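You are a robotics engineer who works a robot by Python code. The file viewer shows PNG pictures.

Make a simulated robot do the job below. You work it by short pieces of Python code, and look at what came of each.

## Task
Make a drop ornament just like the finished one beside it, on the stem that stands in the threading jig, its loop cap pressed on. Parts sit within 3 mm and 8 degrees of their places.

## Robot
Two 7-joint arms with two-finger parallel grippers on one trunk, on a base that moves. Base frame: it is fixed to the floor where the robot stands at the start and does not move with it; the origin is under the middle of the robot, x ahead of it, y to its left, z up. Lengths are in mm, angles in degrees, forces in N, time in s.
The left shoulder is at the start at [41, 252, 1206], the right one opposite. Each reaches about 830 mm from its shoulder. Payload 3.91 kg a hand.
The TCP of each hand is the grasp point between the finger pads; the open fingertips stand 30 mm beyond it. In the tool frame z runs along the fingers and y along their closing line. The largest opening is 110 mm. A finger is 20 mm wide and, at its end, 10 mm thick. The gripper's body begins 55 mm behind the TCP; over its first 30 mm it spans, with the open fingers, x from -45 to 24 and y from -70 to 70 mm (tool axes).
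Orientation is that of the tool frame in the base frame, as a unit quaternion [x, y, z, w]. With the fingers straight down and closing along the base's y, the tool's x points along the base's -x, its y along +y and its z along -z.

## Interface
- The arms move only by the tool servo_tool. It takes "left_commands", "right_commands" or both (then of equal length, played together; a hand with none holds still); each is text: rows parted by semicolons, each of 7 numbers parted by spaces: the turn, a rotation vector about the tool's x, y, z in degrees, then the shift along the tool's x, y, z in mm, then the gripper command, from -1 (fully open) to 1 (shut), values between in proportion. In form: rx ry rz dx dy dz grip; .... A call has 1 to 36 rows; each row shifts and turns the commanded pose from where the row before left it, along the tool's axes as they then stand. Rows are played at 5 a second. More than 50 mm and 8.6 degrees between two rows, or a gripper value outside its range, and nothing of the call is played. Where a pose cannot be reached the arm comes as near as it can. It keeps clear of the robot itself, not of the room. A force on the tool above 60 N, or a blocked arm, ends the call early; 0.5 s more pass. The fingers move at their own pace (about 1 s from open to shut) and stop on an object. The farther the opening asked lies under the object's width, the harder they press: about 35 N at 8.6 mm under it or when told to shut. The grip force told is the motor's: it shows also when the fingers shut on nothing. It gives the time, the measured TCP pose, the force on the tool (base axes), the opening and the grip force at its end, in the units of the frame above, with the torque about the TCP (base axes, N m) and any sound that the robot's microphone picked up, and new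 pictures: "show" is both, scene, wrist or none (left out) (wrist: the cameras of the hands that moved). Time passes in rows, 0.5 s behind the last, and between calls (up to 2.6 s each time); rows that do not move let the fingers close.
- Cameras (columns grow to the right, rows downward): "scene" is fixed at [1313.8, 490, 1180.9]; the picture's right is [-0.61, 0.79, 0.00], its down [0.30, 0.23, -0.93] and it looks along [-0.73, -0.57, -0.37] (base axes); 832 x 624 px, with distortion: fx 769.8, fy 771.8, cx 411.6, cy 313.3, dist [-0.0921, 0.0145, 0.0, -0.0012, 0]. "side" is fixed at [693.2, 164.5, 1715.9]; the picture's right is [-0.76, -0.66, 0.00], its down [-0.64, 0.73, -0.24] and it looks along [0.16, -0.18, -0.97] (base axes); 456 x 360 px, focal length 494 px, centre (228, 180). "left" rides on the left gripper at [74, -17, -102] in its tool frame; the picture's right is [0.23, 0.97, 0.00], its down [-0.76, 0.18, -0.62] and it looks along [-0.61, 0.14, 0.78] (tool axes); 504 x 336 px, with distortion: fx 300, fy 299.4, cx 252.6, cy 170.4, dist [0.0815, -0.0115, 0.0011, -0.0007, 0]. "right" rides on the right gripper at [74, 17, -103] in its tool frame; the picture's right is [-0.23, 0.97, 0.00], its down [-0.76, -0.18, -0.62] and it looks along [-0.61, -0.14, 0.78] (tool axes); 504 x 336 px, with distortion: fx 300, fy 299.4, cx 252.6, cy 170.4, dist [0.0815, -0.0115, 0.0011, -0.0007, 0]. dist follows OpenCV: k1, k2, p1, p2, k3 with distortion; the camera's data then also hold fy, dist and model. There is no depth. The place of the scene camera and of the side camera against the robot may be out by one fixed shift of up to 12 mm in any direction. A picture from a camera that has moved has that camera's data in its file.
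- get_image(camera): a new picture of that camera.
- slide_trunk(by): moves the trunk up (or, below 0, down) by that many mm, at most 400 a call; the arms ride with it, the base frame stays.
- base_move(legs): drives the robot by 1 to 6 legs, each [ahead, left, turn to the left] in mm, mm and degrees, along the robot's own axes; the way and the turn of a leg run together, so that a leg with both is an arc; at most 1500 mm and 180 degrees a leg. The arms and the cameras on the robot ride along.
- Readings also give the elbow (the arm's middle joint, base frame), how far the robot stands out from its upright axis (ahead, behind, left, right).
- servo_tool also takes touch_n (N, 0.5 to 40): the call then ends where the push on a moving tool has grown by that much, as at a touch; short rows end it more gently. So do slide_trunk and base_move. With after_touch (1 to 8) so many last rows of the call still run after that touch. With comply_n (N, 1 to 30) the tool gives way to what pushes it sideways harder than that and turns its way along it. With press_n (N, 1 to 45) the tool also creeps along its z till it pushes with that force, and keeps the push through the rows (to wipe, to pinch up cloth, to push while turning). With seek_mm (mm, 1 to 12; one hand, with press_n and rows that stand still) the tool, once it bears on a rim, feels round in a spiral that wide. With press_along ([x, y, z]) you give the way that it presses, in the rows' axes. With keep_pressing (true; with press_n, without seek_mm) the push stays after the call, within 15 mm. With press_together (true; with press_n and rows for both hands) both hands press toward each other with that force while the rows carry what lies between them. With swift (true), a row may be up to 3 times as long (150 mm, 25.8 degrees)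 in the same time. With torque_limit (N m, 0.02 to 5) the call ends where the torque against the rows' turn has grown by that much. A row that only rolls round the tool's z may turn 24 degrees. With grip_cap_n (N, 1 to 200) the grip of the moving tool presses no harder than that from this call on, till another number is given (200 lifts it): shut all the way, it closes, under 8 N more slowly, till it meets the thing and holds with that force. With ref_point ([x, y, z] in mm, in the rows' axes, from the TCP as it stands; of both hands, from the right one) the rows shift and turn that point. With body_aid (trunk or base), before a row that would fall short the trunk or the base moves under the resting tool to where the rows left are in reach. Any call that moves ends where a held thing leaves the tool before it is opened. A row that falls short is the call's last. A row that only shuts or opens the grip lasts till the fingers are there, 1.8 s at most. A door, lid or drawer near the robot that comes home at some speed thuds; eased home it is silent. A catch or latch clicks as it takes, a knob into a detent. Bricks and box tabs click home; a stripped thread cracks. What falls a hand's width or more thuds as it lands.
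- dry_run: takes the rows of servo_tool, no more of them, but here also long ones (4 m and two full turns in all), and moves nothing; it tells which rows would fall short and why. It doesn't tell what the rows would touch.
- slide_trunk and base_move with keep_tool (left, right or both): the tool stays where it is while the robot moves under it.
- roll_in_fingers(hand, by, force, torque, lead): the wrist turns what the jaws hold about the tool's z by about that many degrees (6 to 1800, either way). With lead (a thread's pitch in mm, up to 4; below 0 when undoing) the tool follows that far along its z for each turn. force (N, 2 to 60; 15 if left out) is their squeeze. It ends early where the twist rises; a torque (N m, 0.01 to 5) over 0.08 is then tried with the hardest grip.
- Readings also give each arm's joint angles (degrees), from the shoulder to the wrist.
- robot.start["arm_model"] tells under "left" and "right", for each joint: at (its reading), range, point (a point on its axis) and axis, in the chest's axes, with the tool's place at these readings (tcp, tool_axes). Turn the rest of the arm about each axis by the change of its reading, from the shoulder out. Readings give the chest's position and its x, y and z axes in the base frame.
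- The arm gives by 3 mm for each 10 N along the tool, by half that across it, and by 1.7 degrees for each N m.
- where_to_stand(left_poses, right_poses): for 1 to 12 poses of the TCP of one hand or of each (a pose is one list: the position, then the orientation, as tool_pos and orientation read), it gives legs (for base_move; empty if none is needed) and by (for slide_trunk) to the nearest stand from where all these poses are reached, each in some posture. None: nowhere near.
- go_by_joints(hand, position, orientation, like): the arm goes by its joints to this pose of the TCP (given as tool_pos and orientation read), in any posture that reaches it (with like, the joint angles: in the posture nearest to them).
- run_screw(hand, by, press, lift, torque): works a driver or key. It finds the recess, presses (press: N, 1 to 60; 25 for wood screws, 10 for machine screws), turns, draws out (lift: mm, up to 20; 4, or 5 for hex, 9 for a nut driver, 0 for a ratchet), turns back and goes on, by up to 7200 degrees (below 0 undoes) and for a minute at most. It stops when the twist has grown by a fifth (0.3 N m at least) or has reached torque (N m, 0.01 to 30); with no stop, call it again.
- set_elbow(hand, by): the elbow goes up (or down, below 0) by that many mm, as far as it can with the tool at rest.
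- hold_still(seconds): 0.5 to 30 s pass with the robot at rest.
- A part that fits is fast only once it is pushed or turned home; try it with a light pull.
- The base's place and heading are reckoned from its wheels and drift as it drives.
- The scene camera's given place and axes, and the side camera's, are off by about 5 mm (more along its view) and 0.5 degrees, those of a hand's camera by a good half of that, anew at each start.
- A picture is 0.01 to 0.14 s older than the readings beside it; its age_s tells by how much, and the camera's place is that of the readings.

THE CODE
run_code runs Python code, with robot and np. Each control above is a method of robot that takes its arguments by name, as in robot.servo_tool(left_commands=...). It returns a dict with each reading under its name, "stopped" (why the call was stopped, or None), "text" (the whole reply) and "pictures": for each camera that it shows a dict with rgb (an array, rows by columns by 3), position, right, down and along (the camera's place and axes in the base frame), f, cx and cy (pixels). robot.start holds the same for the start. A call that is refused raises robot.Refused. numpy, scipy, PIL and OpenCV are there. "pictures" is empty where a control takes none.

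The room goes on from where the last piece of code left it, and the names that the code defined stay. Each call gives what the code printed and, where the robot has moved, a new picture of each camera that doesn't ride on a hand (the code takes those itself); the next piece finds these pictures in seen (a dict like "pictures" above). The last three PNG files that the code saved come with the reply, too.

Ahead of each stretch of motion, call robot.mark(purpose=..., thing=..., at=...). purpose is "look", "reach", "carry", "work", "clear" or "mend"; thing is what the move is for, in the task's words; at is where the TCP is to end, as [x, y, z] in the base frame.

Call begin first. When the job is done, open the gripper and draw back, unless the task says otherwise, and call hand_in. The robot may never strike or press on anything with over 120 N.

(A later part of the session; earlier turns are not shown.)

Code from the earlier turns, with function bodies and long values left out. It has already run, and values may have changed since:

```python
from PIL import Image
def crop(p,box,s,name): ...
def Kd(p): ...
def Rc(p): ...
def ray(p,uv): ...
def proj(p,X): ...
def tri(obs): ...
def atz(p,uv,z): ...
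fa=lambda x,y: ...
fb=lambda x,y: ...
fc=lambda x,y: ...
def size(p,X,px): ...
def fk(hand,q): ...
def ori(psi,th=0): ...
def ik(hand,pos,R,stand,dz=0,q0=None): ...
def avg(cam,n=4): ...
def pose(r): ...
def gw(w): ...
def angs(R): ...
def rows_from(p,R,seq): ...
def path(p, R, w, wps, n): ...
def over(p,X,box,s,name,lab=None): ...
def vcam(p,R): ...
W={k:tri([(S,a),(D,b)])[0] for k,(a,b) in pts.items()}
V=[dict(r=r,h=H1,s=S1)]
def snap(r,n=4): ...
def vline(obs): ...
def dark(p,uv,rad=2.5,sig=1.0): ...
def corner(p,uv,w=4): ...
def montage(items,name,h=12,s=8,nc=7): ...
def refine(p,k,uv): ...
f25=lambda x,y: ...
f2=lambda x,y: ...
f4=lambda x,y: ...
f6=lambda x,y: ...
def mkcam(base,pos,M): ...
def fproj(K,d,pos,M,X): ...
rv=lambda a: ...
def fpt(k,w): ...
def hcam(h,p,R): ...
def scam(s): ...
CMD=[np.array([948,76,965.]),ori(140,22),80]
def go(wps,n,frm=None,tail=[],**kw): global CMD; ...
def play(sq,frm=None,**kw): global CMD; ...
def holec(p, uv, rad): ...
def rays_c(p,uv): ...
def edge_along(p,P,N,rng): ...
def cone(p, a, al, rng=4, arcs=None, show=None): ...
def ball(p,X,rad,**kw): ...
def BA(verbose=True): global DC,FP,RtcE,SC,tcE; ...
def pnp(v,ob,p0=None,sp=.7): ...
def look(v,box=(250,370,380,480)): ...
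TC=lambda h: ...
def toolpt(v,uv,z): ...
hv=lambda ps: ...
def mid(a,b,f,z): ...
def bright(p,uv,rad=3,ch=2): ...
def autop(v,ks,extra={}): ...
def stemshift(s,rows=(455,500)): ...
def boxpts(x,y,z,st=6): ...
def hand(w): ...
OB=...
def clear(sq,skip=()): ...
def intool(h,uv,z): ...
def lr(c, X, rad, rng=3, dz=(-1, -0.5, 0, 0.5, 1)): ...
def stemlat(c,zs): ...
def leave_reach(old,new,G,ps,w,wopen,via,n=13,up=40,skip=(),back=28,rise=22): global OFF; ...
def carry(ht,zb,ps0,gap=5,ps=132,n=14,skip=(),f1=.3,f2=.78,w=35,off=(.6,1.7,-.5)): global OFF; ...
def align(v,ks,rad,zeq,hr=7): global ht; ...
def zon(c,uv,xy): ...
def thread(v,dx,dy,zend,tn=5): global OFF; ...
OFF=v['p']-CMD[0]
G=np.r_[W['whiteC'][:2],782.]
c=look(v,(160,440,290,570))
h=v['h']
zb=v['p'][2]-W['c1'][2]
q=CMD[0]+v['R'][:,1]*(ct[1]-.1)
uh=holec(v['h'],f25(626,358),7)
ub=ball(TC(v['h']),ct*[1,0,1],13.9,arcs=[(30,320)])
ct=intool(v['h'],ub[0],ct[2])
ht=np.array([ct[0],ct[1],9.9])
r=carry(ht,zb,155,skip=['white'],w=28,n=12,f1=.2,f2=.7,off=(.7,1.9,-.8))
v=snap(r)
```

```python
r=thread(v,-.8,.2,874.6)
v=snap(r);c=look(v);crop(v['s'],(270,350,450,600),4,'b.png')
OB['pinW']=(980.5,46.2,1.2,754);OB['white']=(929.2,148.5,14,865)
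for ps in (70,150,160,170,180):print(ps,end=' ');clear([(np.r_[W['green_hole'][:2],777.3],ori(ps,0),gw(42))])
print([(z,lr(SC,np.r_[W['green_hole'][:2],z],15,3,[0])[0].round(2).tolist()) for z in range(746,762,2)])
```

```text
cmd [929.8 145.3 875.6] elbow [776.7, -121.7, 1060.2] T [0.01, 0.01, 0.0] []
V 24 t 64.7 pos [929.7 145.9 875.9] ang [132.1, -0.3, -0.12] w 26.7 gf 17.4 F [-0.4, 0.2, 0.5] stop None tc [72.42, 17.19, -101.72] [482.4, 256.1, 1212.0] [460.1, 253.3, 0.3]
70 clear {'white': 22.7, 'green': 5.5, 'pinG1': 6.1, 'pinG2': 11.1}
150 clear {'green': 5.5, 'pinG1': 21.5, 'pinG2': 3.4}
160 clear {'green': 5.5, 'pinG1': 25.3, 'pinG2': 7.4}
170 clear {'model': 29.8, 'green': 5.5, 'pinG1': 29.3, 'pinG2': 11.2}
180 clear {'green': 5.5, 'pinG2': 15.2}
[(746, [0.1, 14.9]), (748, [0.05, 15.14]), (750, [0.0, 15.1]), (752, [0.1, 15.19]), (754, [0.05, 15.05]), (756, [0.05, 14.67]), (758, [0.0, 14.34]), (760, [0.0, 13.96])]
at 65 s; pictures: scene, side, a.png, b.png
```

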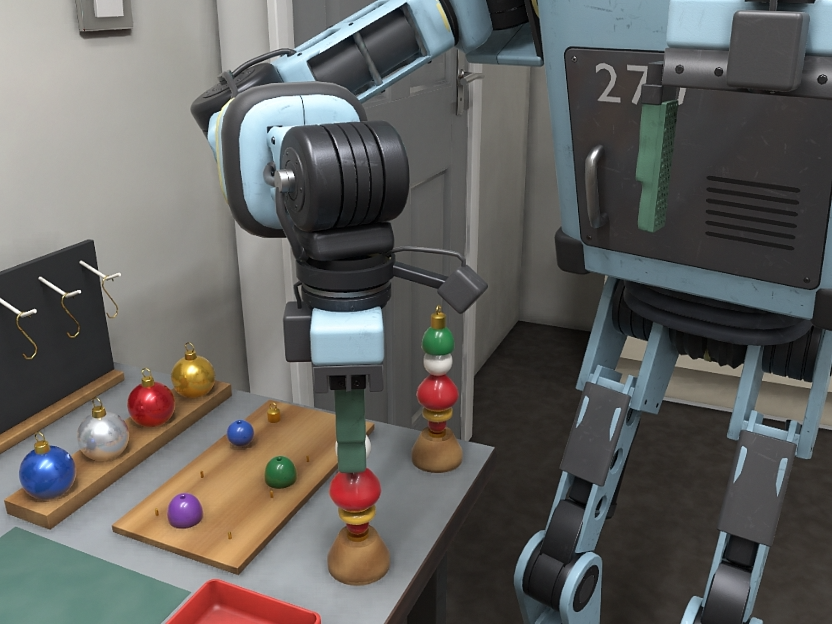

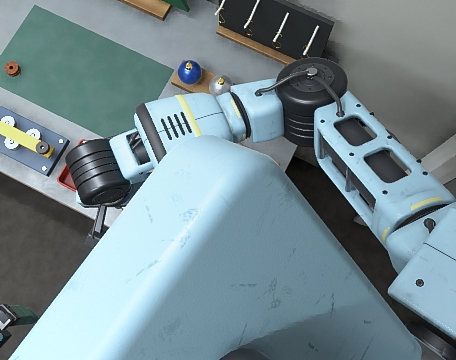

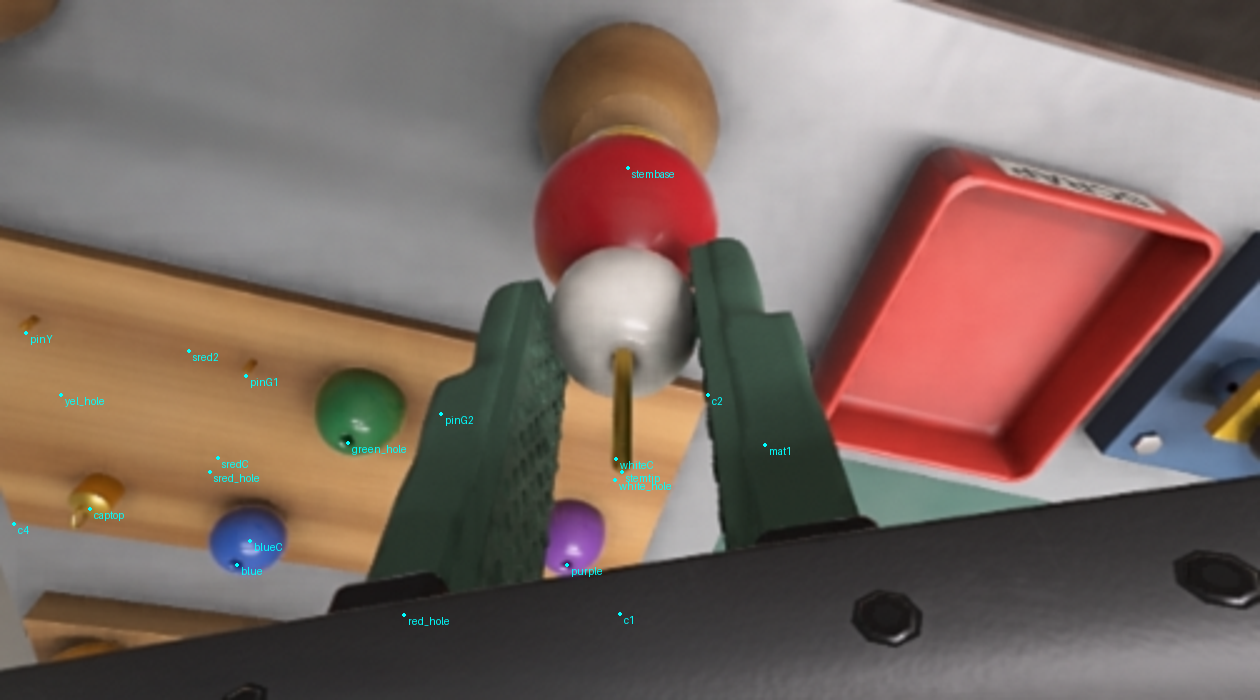

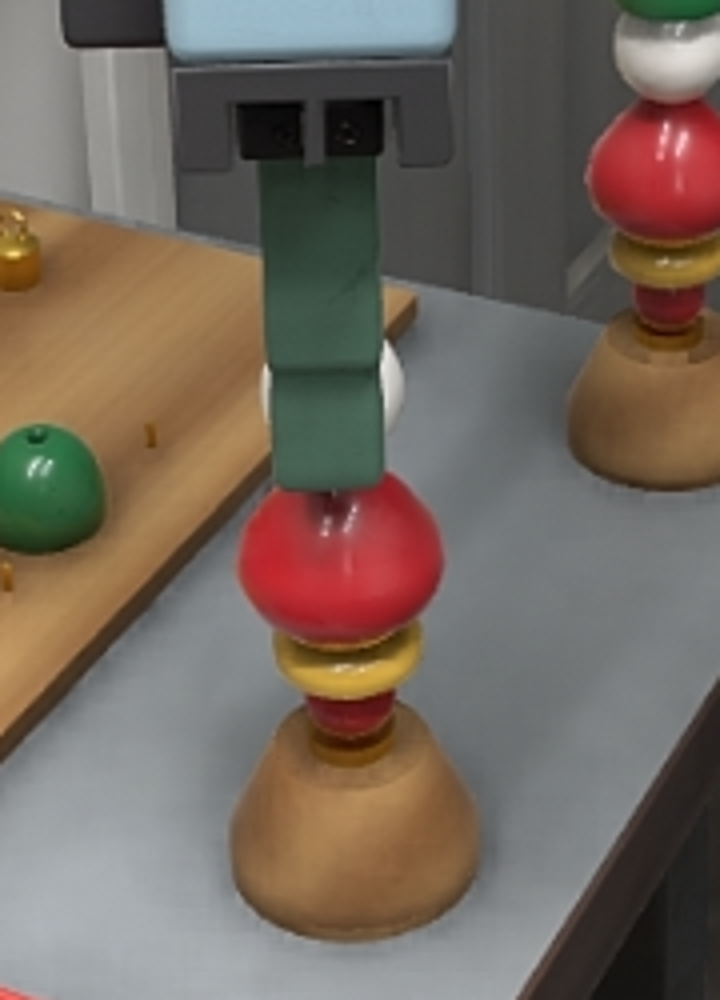

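```python
G=np.r_[W['green_hole'][:2],777.]
r=leave_reach('white ball bead','green dome bead',G,170,42,42,[(np.array([922,55,868.]),156,0,42),(np.array([895,20,835.]),169,0,42)],n=12,up=33,back=30,rise=14)
v=snap(r);c=look(v);crop(v['s'],(140,290,480,600),3,'b.png')
```

```text
clear {'stem': 18.8, 'model': 29.8, 'red': 12.7, 'white': 6.9, 'green': 5.5, 'pinG1': 29.3, 'pinG2': 11.2}
cmd [929.8 145.3 875.6] elbow [776.7, -121.7, 1060.2] T [0.03, -0.05, 0.02] []
cmd [890.2  14.3 810.2] elbow [706.1, -220.2, 1072.6] T [0.03, -0.01, 0.0] []
V 25 t 68.0 pos [891.4  15.  810.9] ang [169.9, -0.12, -0.1] w 41.6 gf 0.0 F [0.0, 0.2, 0.4] stop None tc [74.67, 18.27, -103.5] [482.6, 254.2, 1212.2] [460.1, 253.3, 0.3]
at 68 s; pictures: scene, side, a.png, b.png
```

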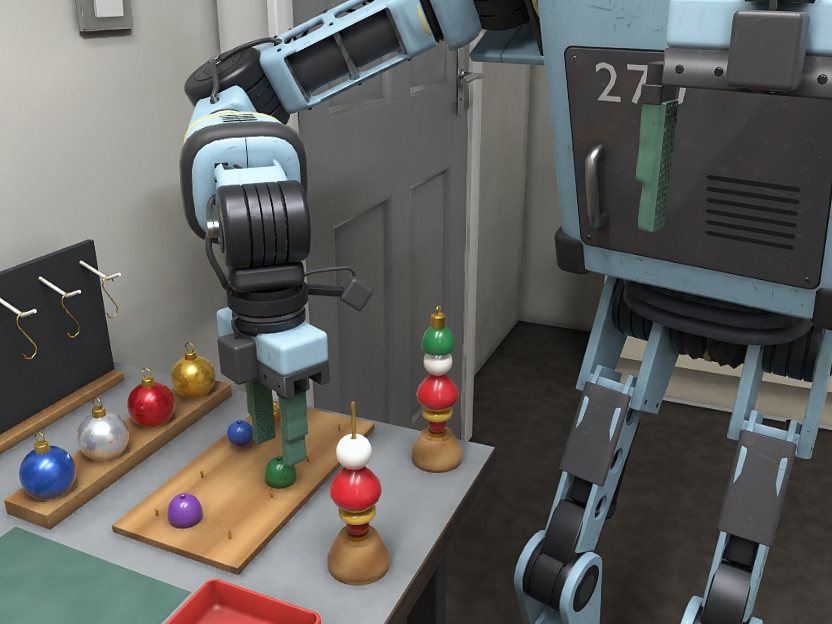

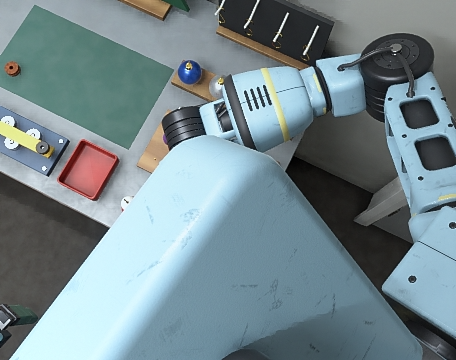

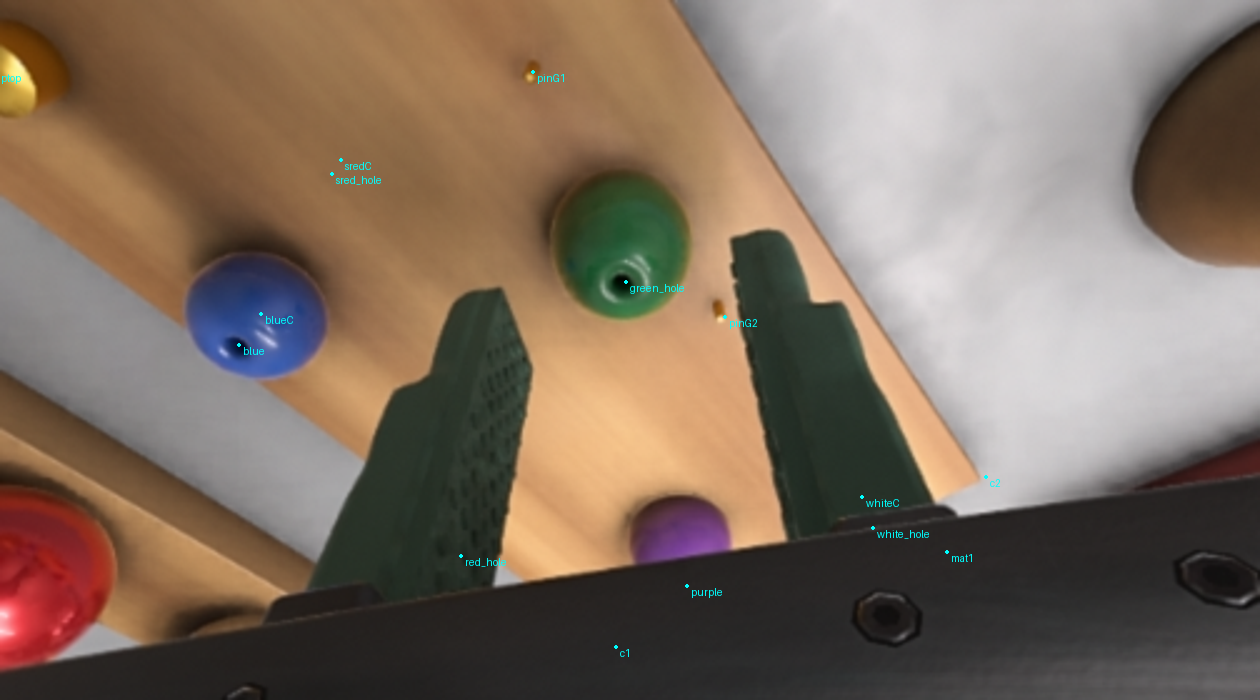

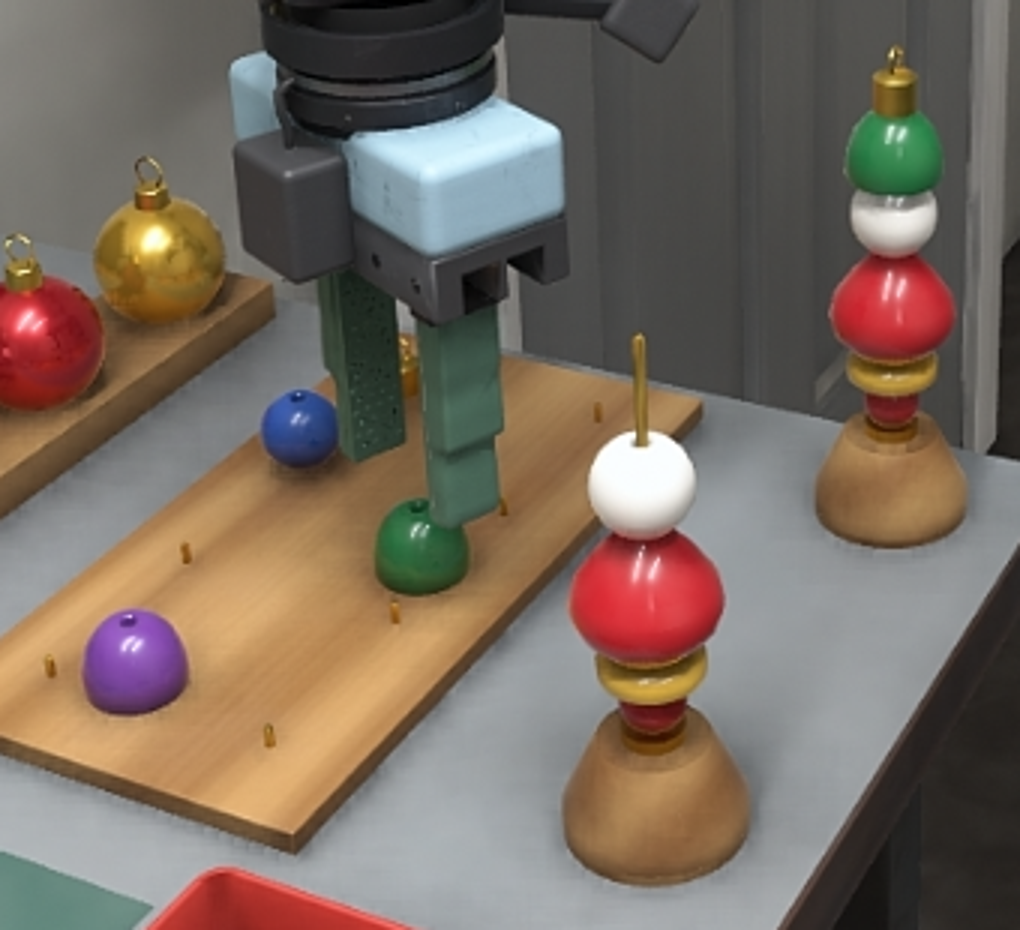

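```python
h=v['h']
v['o']={'green_hole':holec(h,f25(621,284),6),'blue':holec(h,f25(234,348),5),'blueC':ball(c,W['blueC'],13.3)[0],'c2':corner(h,f25(982,481),3),'pinG2':np.array(f25(720,319)),'pinG1':np.array(f25(530,77))}
pnp(v,v['o'],None,.8);OFF=v['p']-CMD[0];print(OFF,'white top',zon(SC,(140+641/3-.5,290+443/3-.5),W['stemtip'][:2]),'white c',zon(SC,ball(scam(v['s']),np.r_[W['stemtip'][:2],850],13.9)[0],W['stemtip'][:2]),'model white',zon(SC,ball(SC,np.r_[W['modelcap'][:2],850],13.9,arcs=[(-20,200)])[0],W['modelcap'][:2]))
G=np.r_[W['green_hole'][:2],777.]
r=go([(G-OFF+[0,0,16],170,0,42),(G-OFF,170,0,42)],5)
v=snap(r);c=look(v,(215,390,345,520))
```

```text
pnp [891.03, 16.27, 810.7] [-0.37, 1.27, -0.2, -0.03, 0.04, 0.07] {'green_hole': [-0.1, 0.1], 'blue': [-0.6, -0.1], 'blueC': [0.1, 0.1], 'c2': [-0.1, -0.8], 'pinG2': [0.5, -0.1], 'pinG1': [0.1, -0.3]}
[0.8 2.  0.5] white top 861.9153309400424 white c 849.3384495543057 model white 849.9129994842631
cmd [890.7  13.2 776.5] elbow [706.2, -217.8, 1056.8] T [0.02, 0.05, 0.03] []
V 26 t 69.3 pos [891.3  14.4 779. ] ang [169.9, -0.12, -0.1] w 41.6 gf 0.1 F [-0.1, 0.9, 2.6] stop None tc [75.03, 16.27, -102.89] [482.3, 254.2, 1212.2] [460.1, 253.3, 0.3]
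at 69 s; pictures: scene, side, a.png, b.png
```

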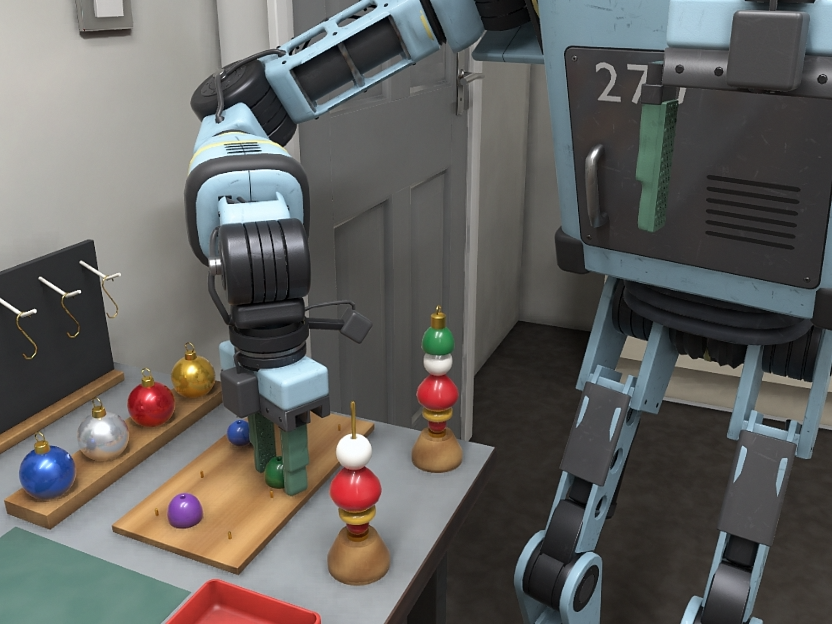

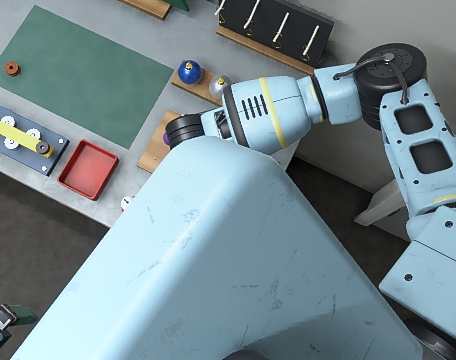

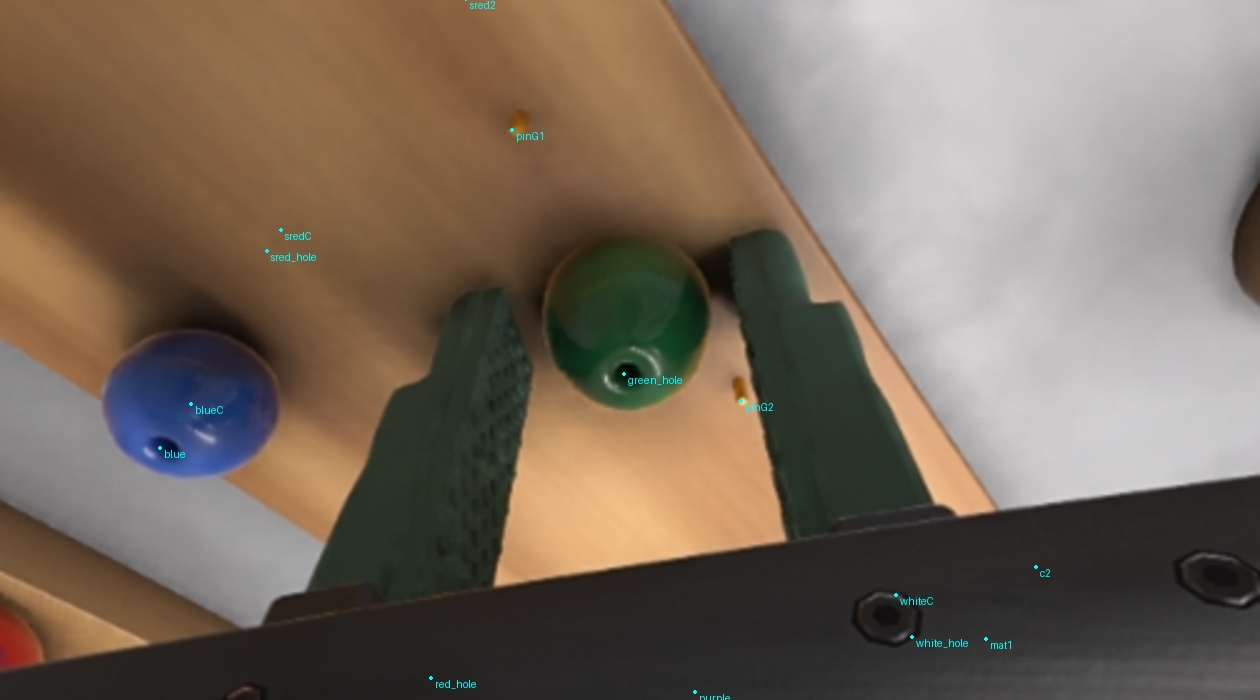

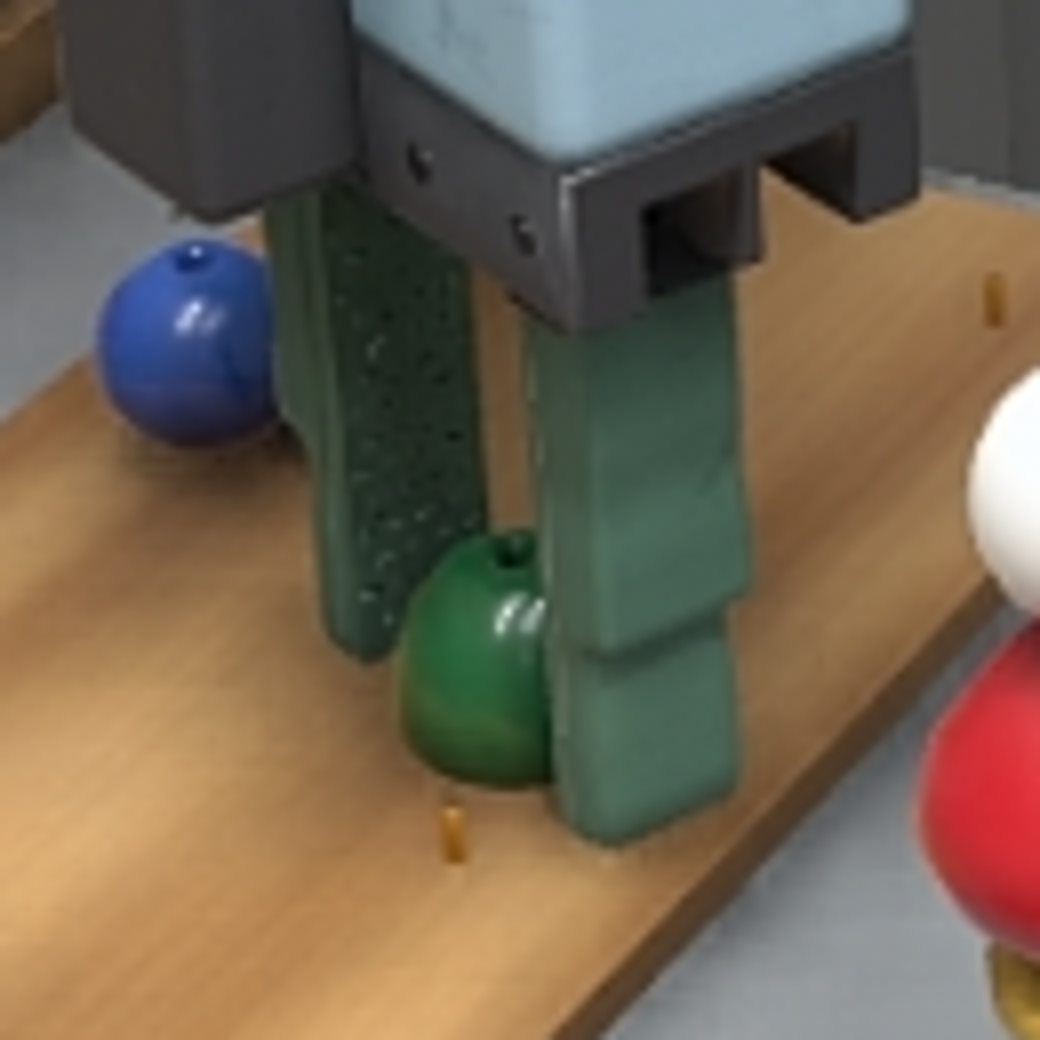

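```python
h=v['h']
v['o']={'green_hole':holec(h,f25(627,375),7),'blue':holec(h,f25(164,448),6.5),'blueC':ball(c,W['blueC'],13.3)[0],'pinG2':np.array(f25(742,401)),'pinG1':np.array(f25(515,131))}
pnp(v,v['o'],CMD[0]+OFF,.8);ht=v['R'].T@(W['green_hole']-v['p']);zb=v['p'][2]-W['c1'][2];print(ht.round(2).tolist(),zb)
q=CMD[0]+v['R'][:,1]*(ht[1]-.1)+[0,0,1.0]
r=play([(q,CMD[1],gw(42)),(q,CMD[1],gw(37)),(q,CMD[1],1)]);v=snap(r)
ht=intool(v['h'],holec(v['h'],f25(625,375),7),ht[2]+.2);zb+=.2;print(ht.round(2).tolist())
Image.fromarray(np.hstack([V[-2]['h']['rgb'][75:190,185:315],v['h']['rgb'][75:190,185:315]])).resize((1300,575),Image.BICUBIC).save('a.png')
```

```text
pnp [890.96, 14.92, 777.7] [-0.53, -0.28, 0.7, 0.0, -0.0, 0.0] {'green_hole': [-0.3, 0.1], 'blue': [-0.9, 0.2], 'blueC': [0.1, -0.0], 'pinG2': [0.2, -0.2], 'pinG1': [0.3, -0.1]}
[-0.45, 0.39, 8.11] 31.58674633560952
cmd [890.7  13.5 777.5] elbow [706.2, -217.8, 1056.8] T [0.03, -0.01, -0.05] []
V 27 t 70.4 pos [891.1  14.5 779. ] ang [169.9, -0.12, -0.1] w 30.7 gf 11.0 F [0.5, 0.4, -0.4] stop None tc [74.93, 16.29, -102.89] [482.5, 254.2, 1212.2] [460.1, 253.3, 0.3]
[-0.93, -0.05, 8.31]
at 70 s; pictures: scene, side, a.png
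```

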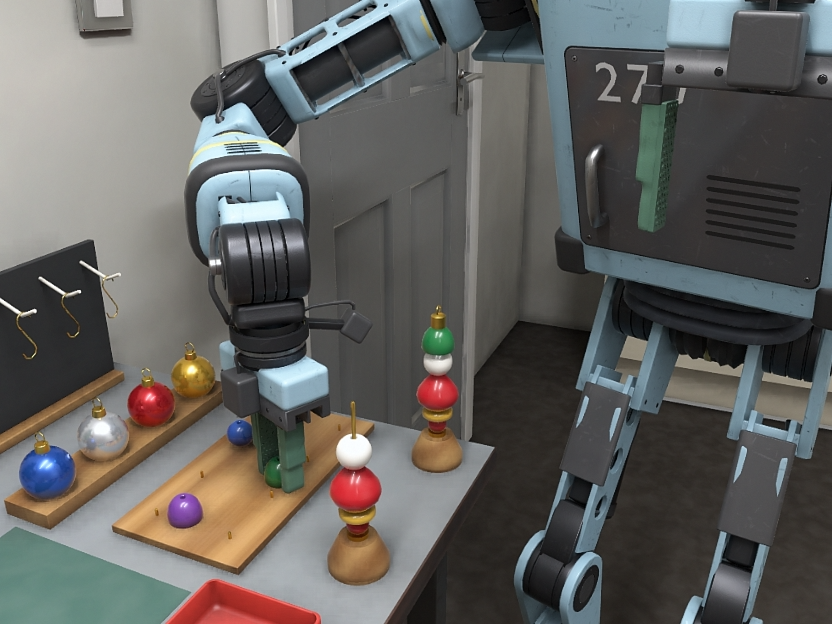

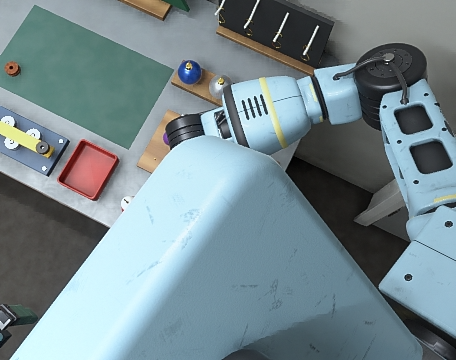

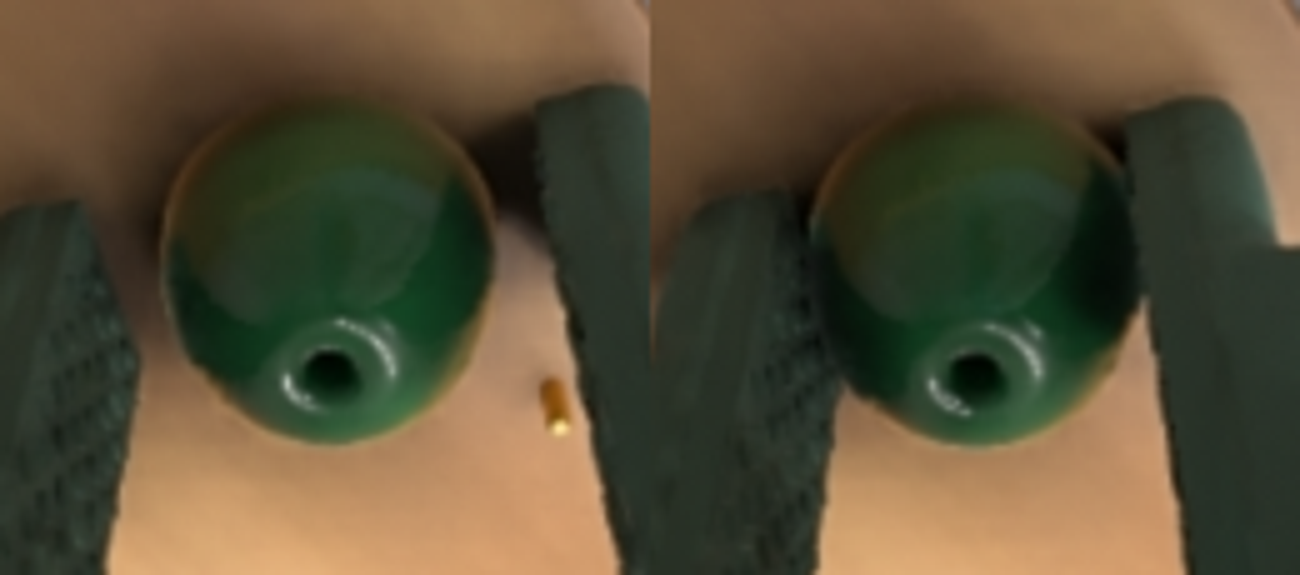

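```python
robot.mark(purpose='carry',thing='green dome bead',at=[929,148.6,895])
r=carry(ht,zb,170,skip=['green'],w=31,n=13,f1=.2,f2=.72,off=(.3,2.2,-.9));v=snap(r);STZ=[866,868]
e=align(v,['blue','blueC','purple','c1','c3','c4'],15.2,5)
```

```text
clear {'stem': 13.3, 'pinG1': 27.8, 'pinG2': 11.9}
cmd [928.3 147.  930.3] elbow [786.8, -123.1, 1087.3] T [0.0, 0.06, 0.01] []
V 28 t 73.6 pos [928.7 149.1 931.2] ang [131.95, -0.36, 0.04] w 30.6 gf 17.3 F [0.1, 1.1, -1.2] stop None tc [72.81, 15.26, -103.15] [482.6, 254.1, 1211.9] [460.1, 253.3, 0.3]
pnp [927.18, 148.82, 929.61] [-1.4, -0.37, 0.2, -0.04, 0.02, -0.05] {'blue': [-0.5, 0.1], 'blueC': [-0.0, -0.1], 'purple': [0.1, 0.1], 'c1': [0.5, -0.2], 'c3': [2.4, 0.4], 'c4': [-0.9, 0.2]}
pnp [927.09, 149.37, 930.35] [-1.48, 0.18, 0.94, -0.0, 0.09, 0.0] {'blue': [-0.3, 0.1], 'blueC': [0.1, -0.1], 'purple': [-0.0, 0.2], 'c1': [0.3, -0.1], 'c3': [-0.4, 0.4], 'c4': [-0.5, 0.2]}
hole [-0.93, -0.05, 8.31] [-0.67, 0.24, 8.31]
err tool [-0.93, 1.01, 10.95] gap 5.948697233304642
scene bead(+x) [-0.37, 15.13] hand bead(-y) [0.07, 16.31] stem hand(-y) [-0.38, -0.77]
at 74 s; pictures: scene, side, a.png, b.png
```

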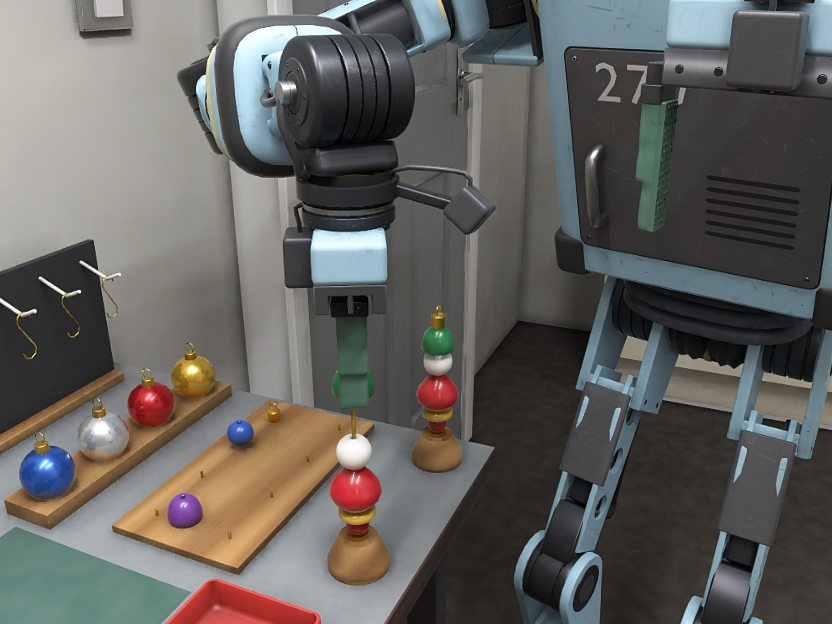

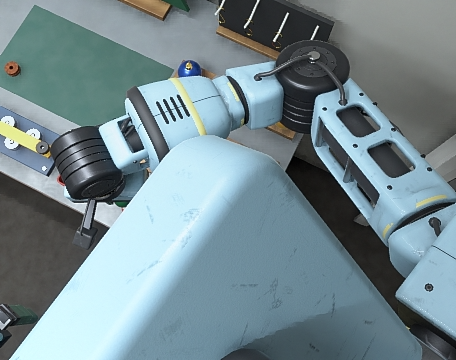

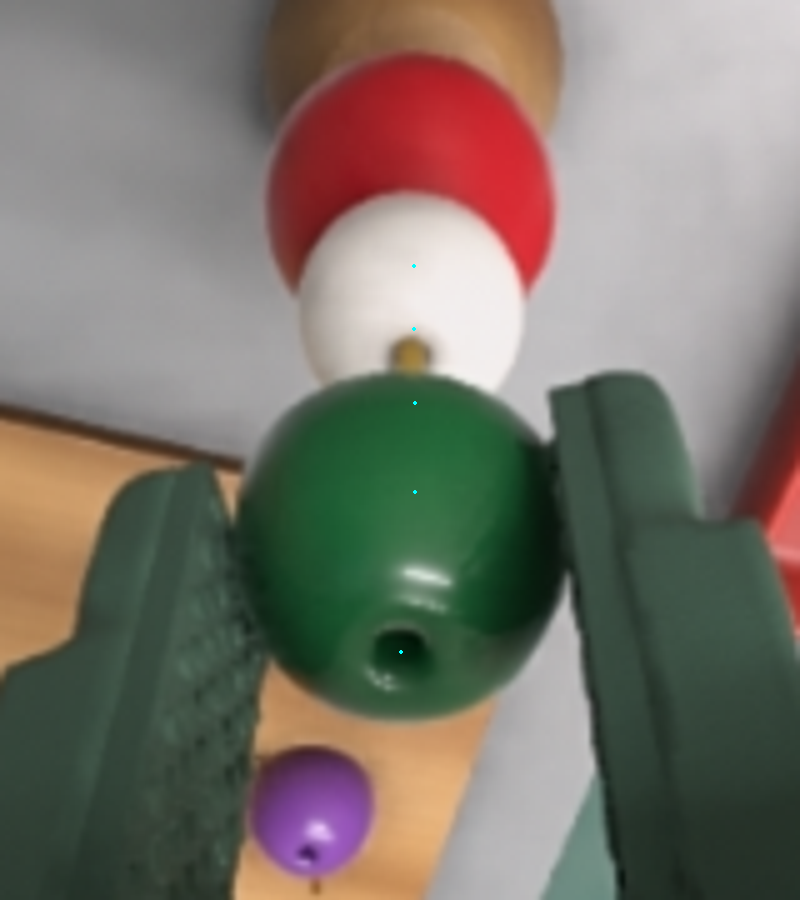

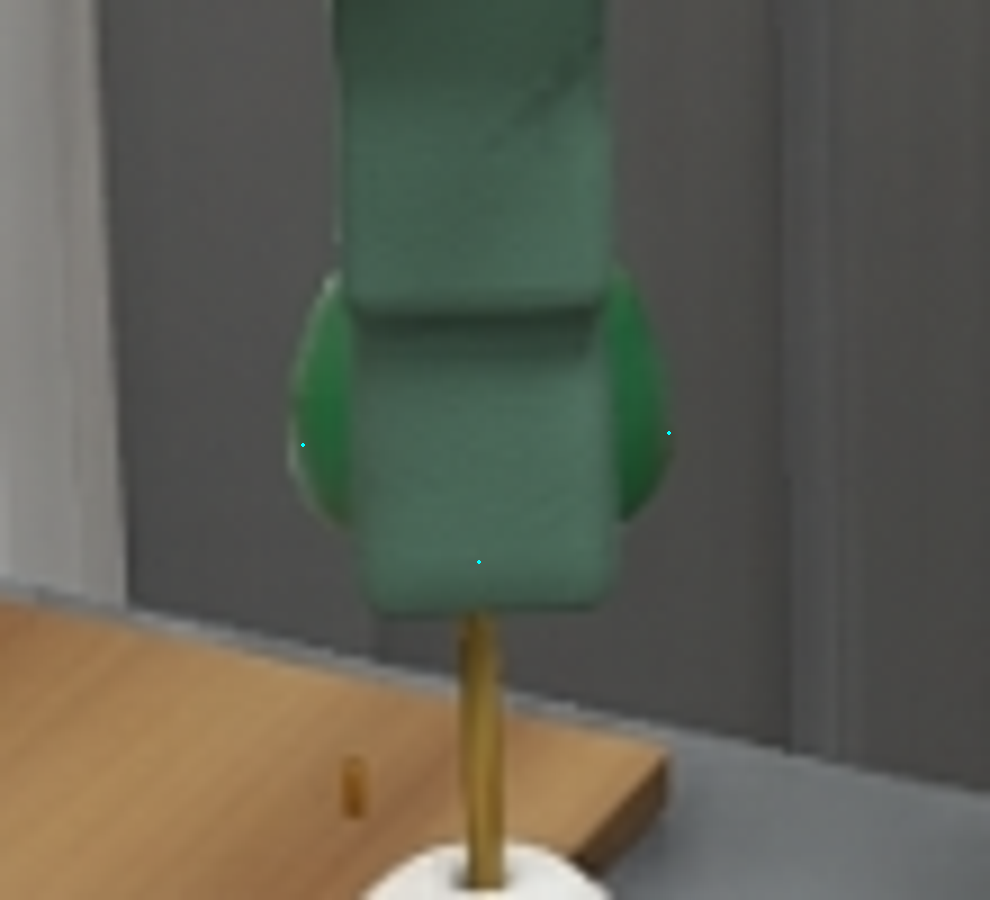

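```python
r=thread(v,-.55,.65,894.6)
v=snap(r);c=look(v);crop(v['s'],(270,330,450,600),4,'b.png')
its=[(SC,W['captop']),(V[1]['c'],W['captop']),(V[6]['c'],W['captop']),(V[13]['c'],W['captop']),(V[15]['c'],W['captop']),(scam(V[25]['s']),W['modelcap']),(DC,W['modelcap']),(DC,W['captop'])]
montage([(p_,'',proj(p_,X)) for p_,X in its],'c.png',h=20,s=8,nc=4)
```

```text
cmd [929.1 147.  894.6] elbow [780.9, -121.5, 1070.4] T [0.0, 0.03, 0.01] []
V 29 t 76.1 pos [928.5 148.9 894.8] ang [131.95, -0.36, 0.04] w 30.6 gf 17.0 F [0.3, 0.3, -0.5] stop None tc [72.0, 15.87, -103.35] [482.7, 254.2, 1211.9] [460.1, 253.3, 0.3]
at 76 s; pictures: scene, side, a.png, b.png, c.png
```

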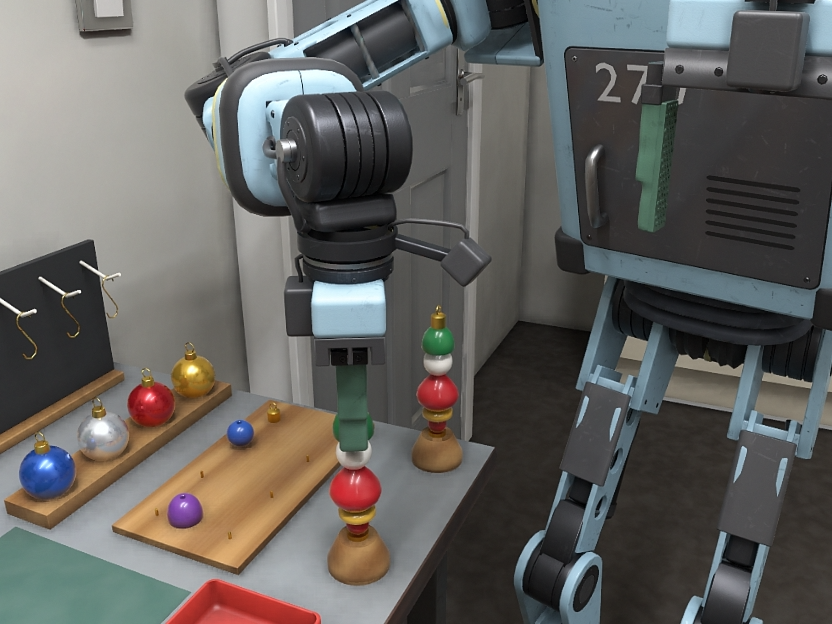

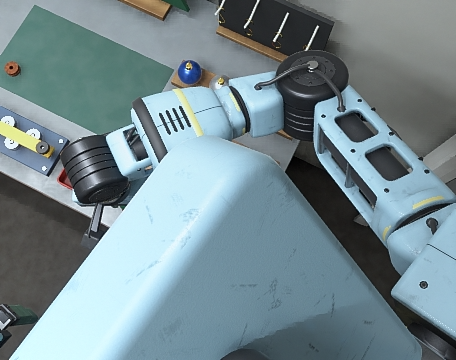

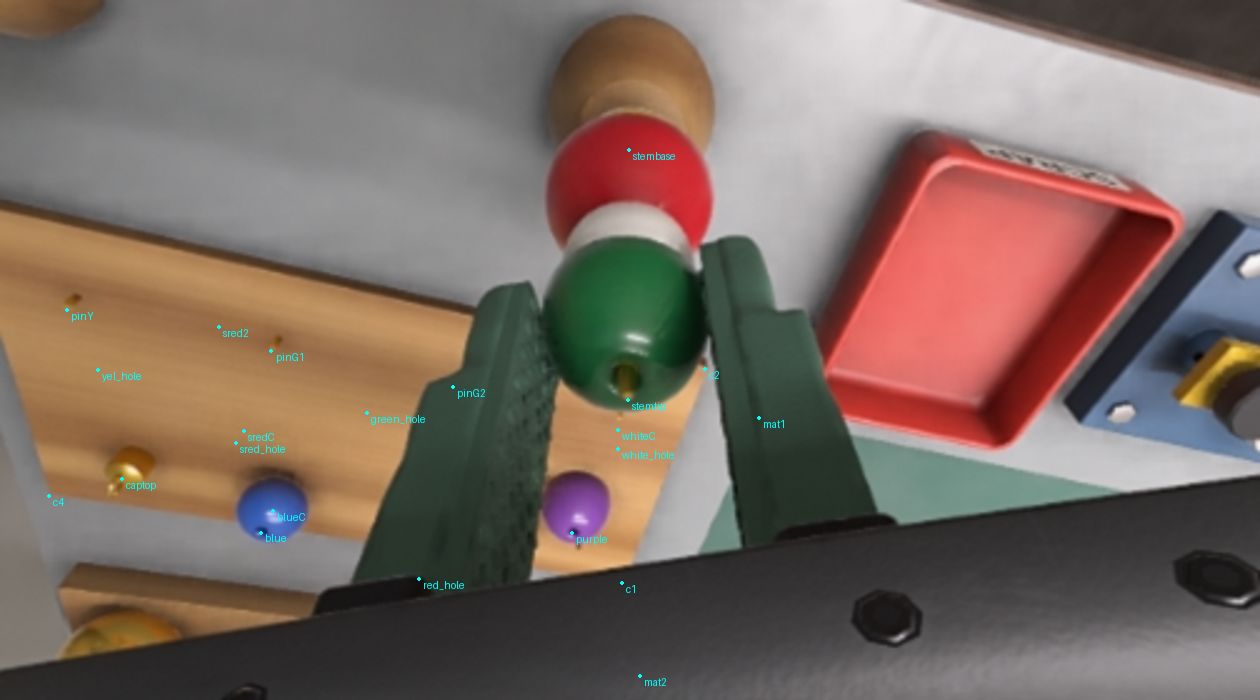

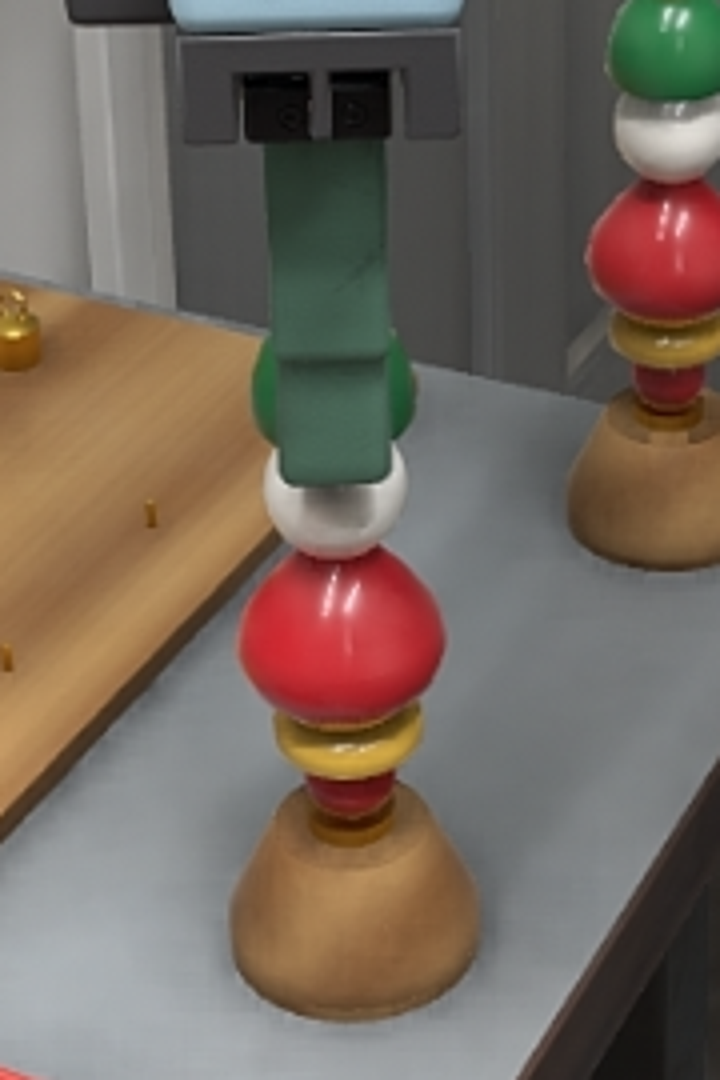

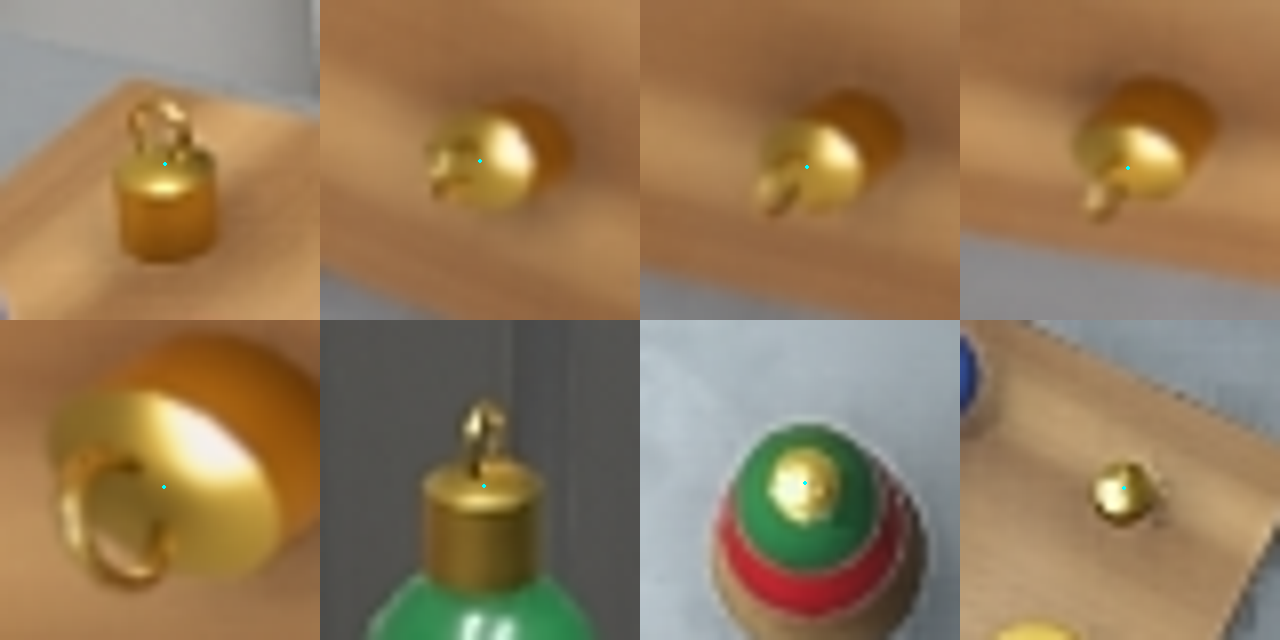

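```python
cx=vline([(SC,(279,70)),(SC,(299,400)),(DC,(354.5,220.5))]);print(cx,atz(DC,(354.5,220.5),0),atz(DC,(366,226),0))
X=[[*cx,z] for z in range(0,1300,50)]
over(V[3]['c'],X[:14],(0,120,120,290),5,'a.png')
def ring(Xc,az,rr=4.1):
    t=np.radians(np.arange(-40,221,20));return Xc+rr*(np.cos(t)[:,None]*hv(az)+np.sin(t)[:,None]*[0,0,1])
def ringview(its,azs,name,h=12,s=11):
    rows=[]
    for p_,Xc in its:
        u=proj(p_,Xc).round().astype(int);rows.append(np.hstack([np.array(over(p_,ring(Xc,az),(u[0]-h,u[1]-h,u[0]+h,u[1]+h),s,name)) for az in azs]))
    Image.fromarray(np.vstack(rows)).save(name)
rc=tri([(SC,proj(SC,W['captop'])+np.array([-5,-35])/8),(V[15]['c'],proj(V[15]['c'],W['captop'])+np.array([-48,28])/8),(V[13]['c'],proj(V[13]['c'],W['captop'])+np.array([-17,23])/8)]);print(rc);rc=rc[0]
ringview([(SC,rc),(V[15]['c'],rc),(V[13]['c'],rc)],[60,70,80,90,100],'b.png')
mc=np.r_[W['modelcap'][:2],W['modelcap'][2]+6]
ringview([(scam(V[25]['s']),mc),(SC,mc)],[0,10,15,20,55],'c.png')
```

```text
[ 525.4 -348.4] [ 528.1 -340.     0. ] [ 486.1 -351.     0. ]
(array([816.5, -74.8, 764.1]), [0.3, 0.2, 0.2])
at 76 s; pictures: a.png, b.png, c.png
```

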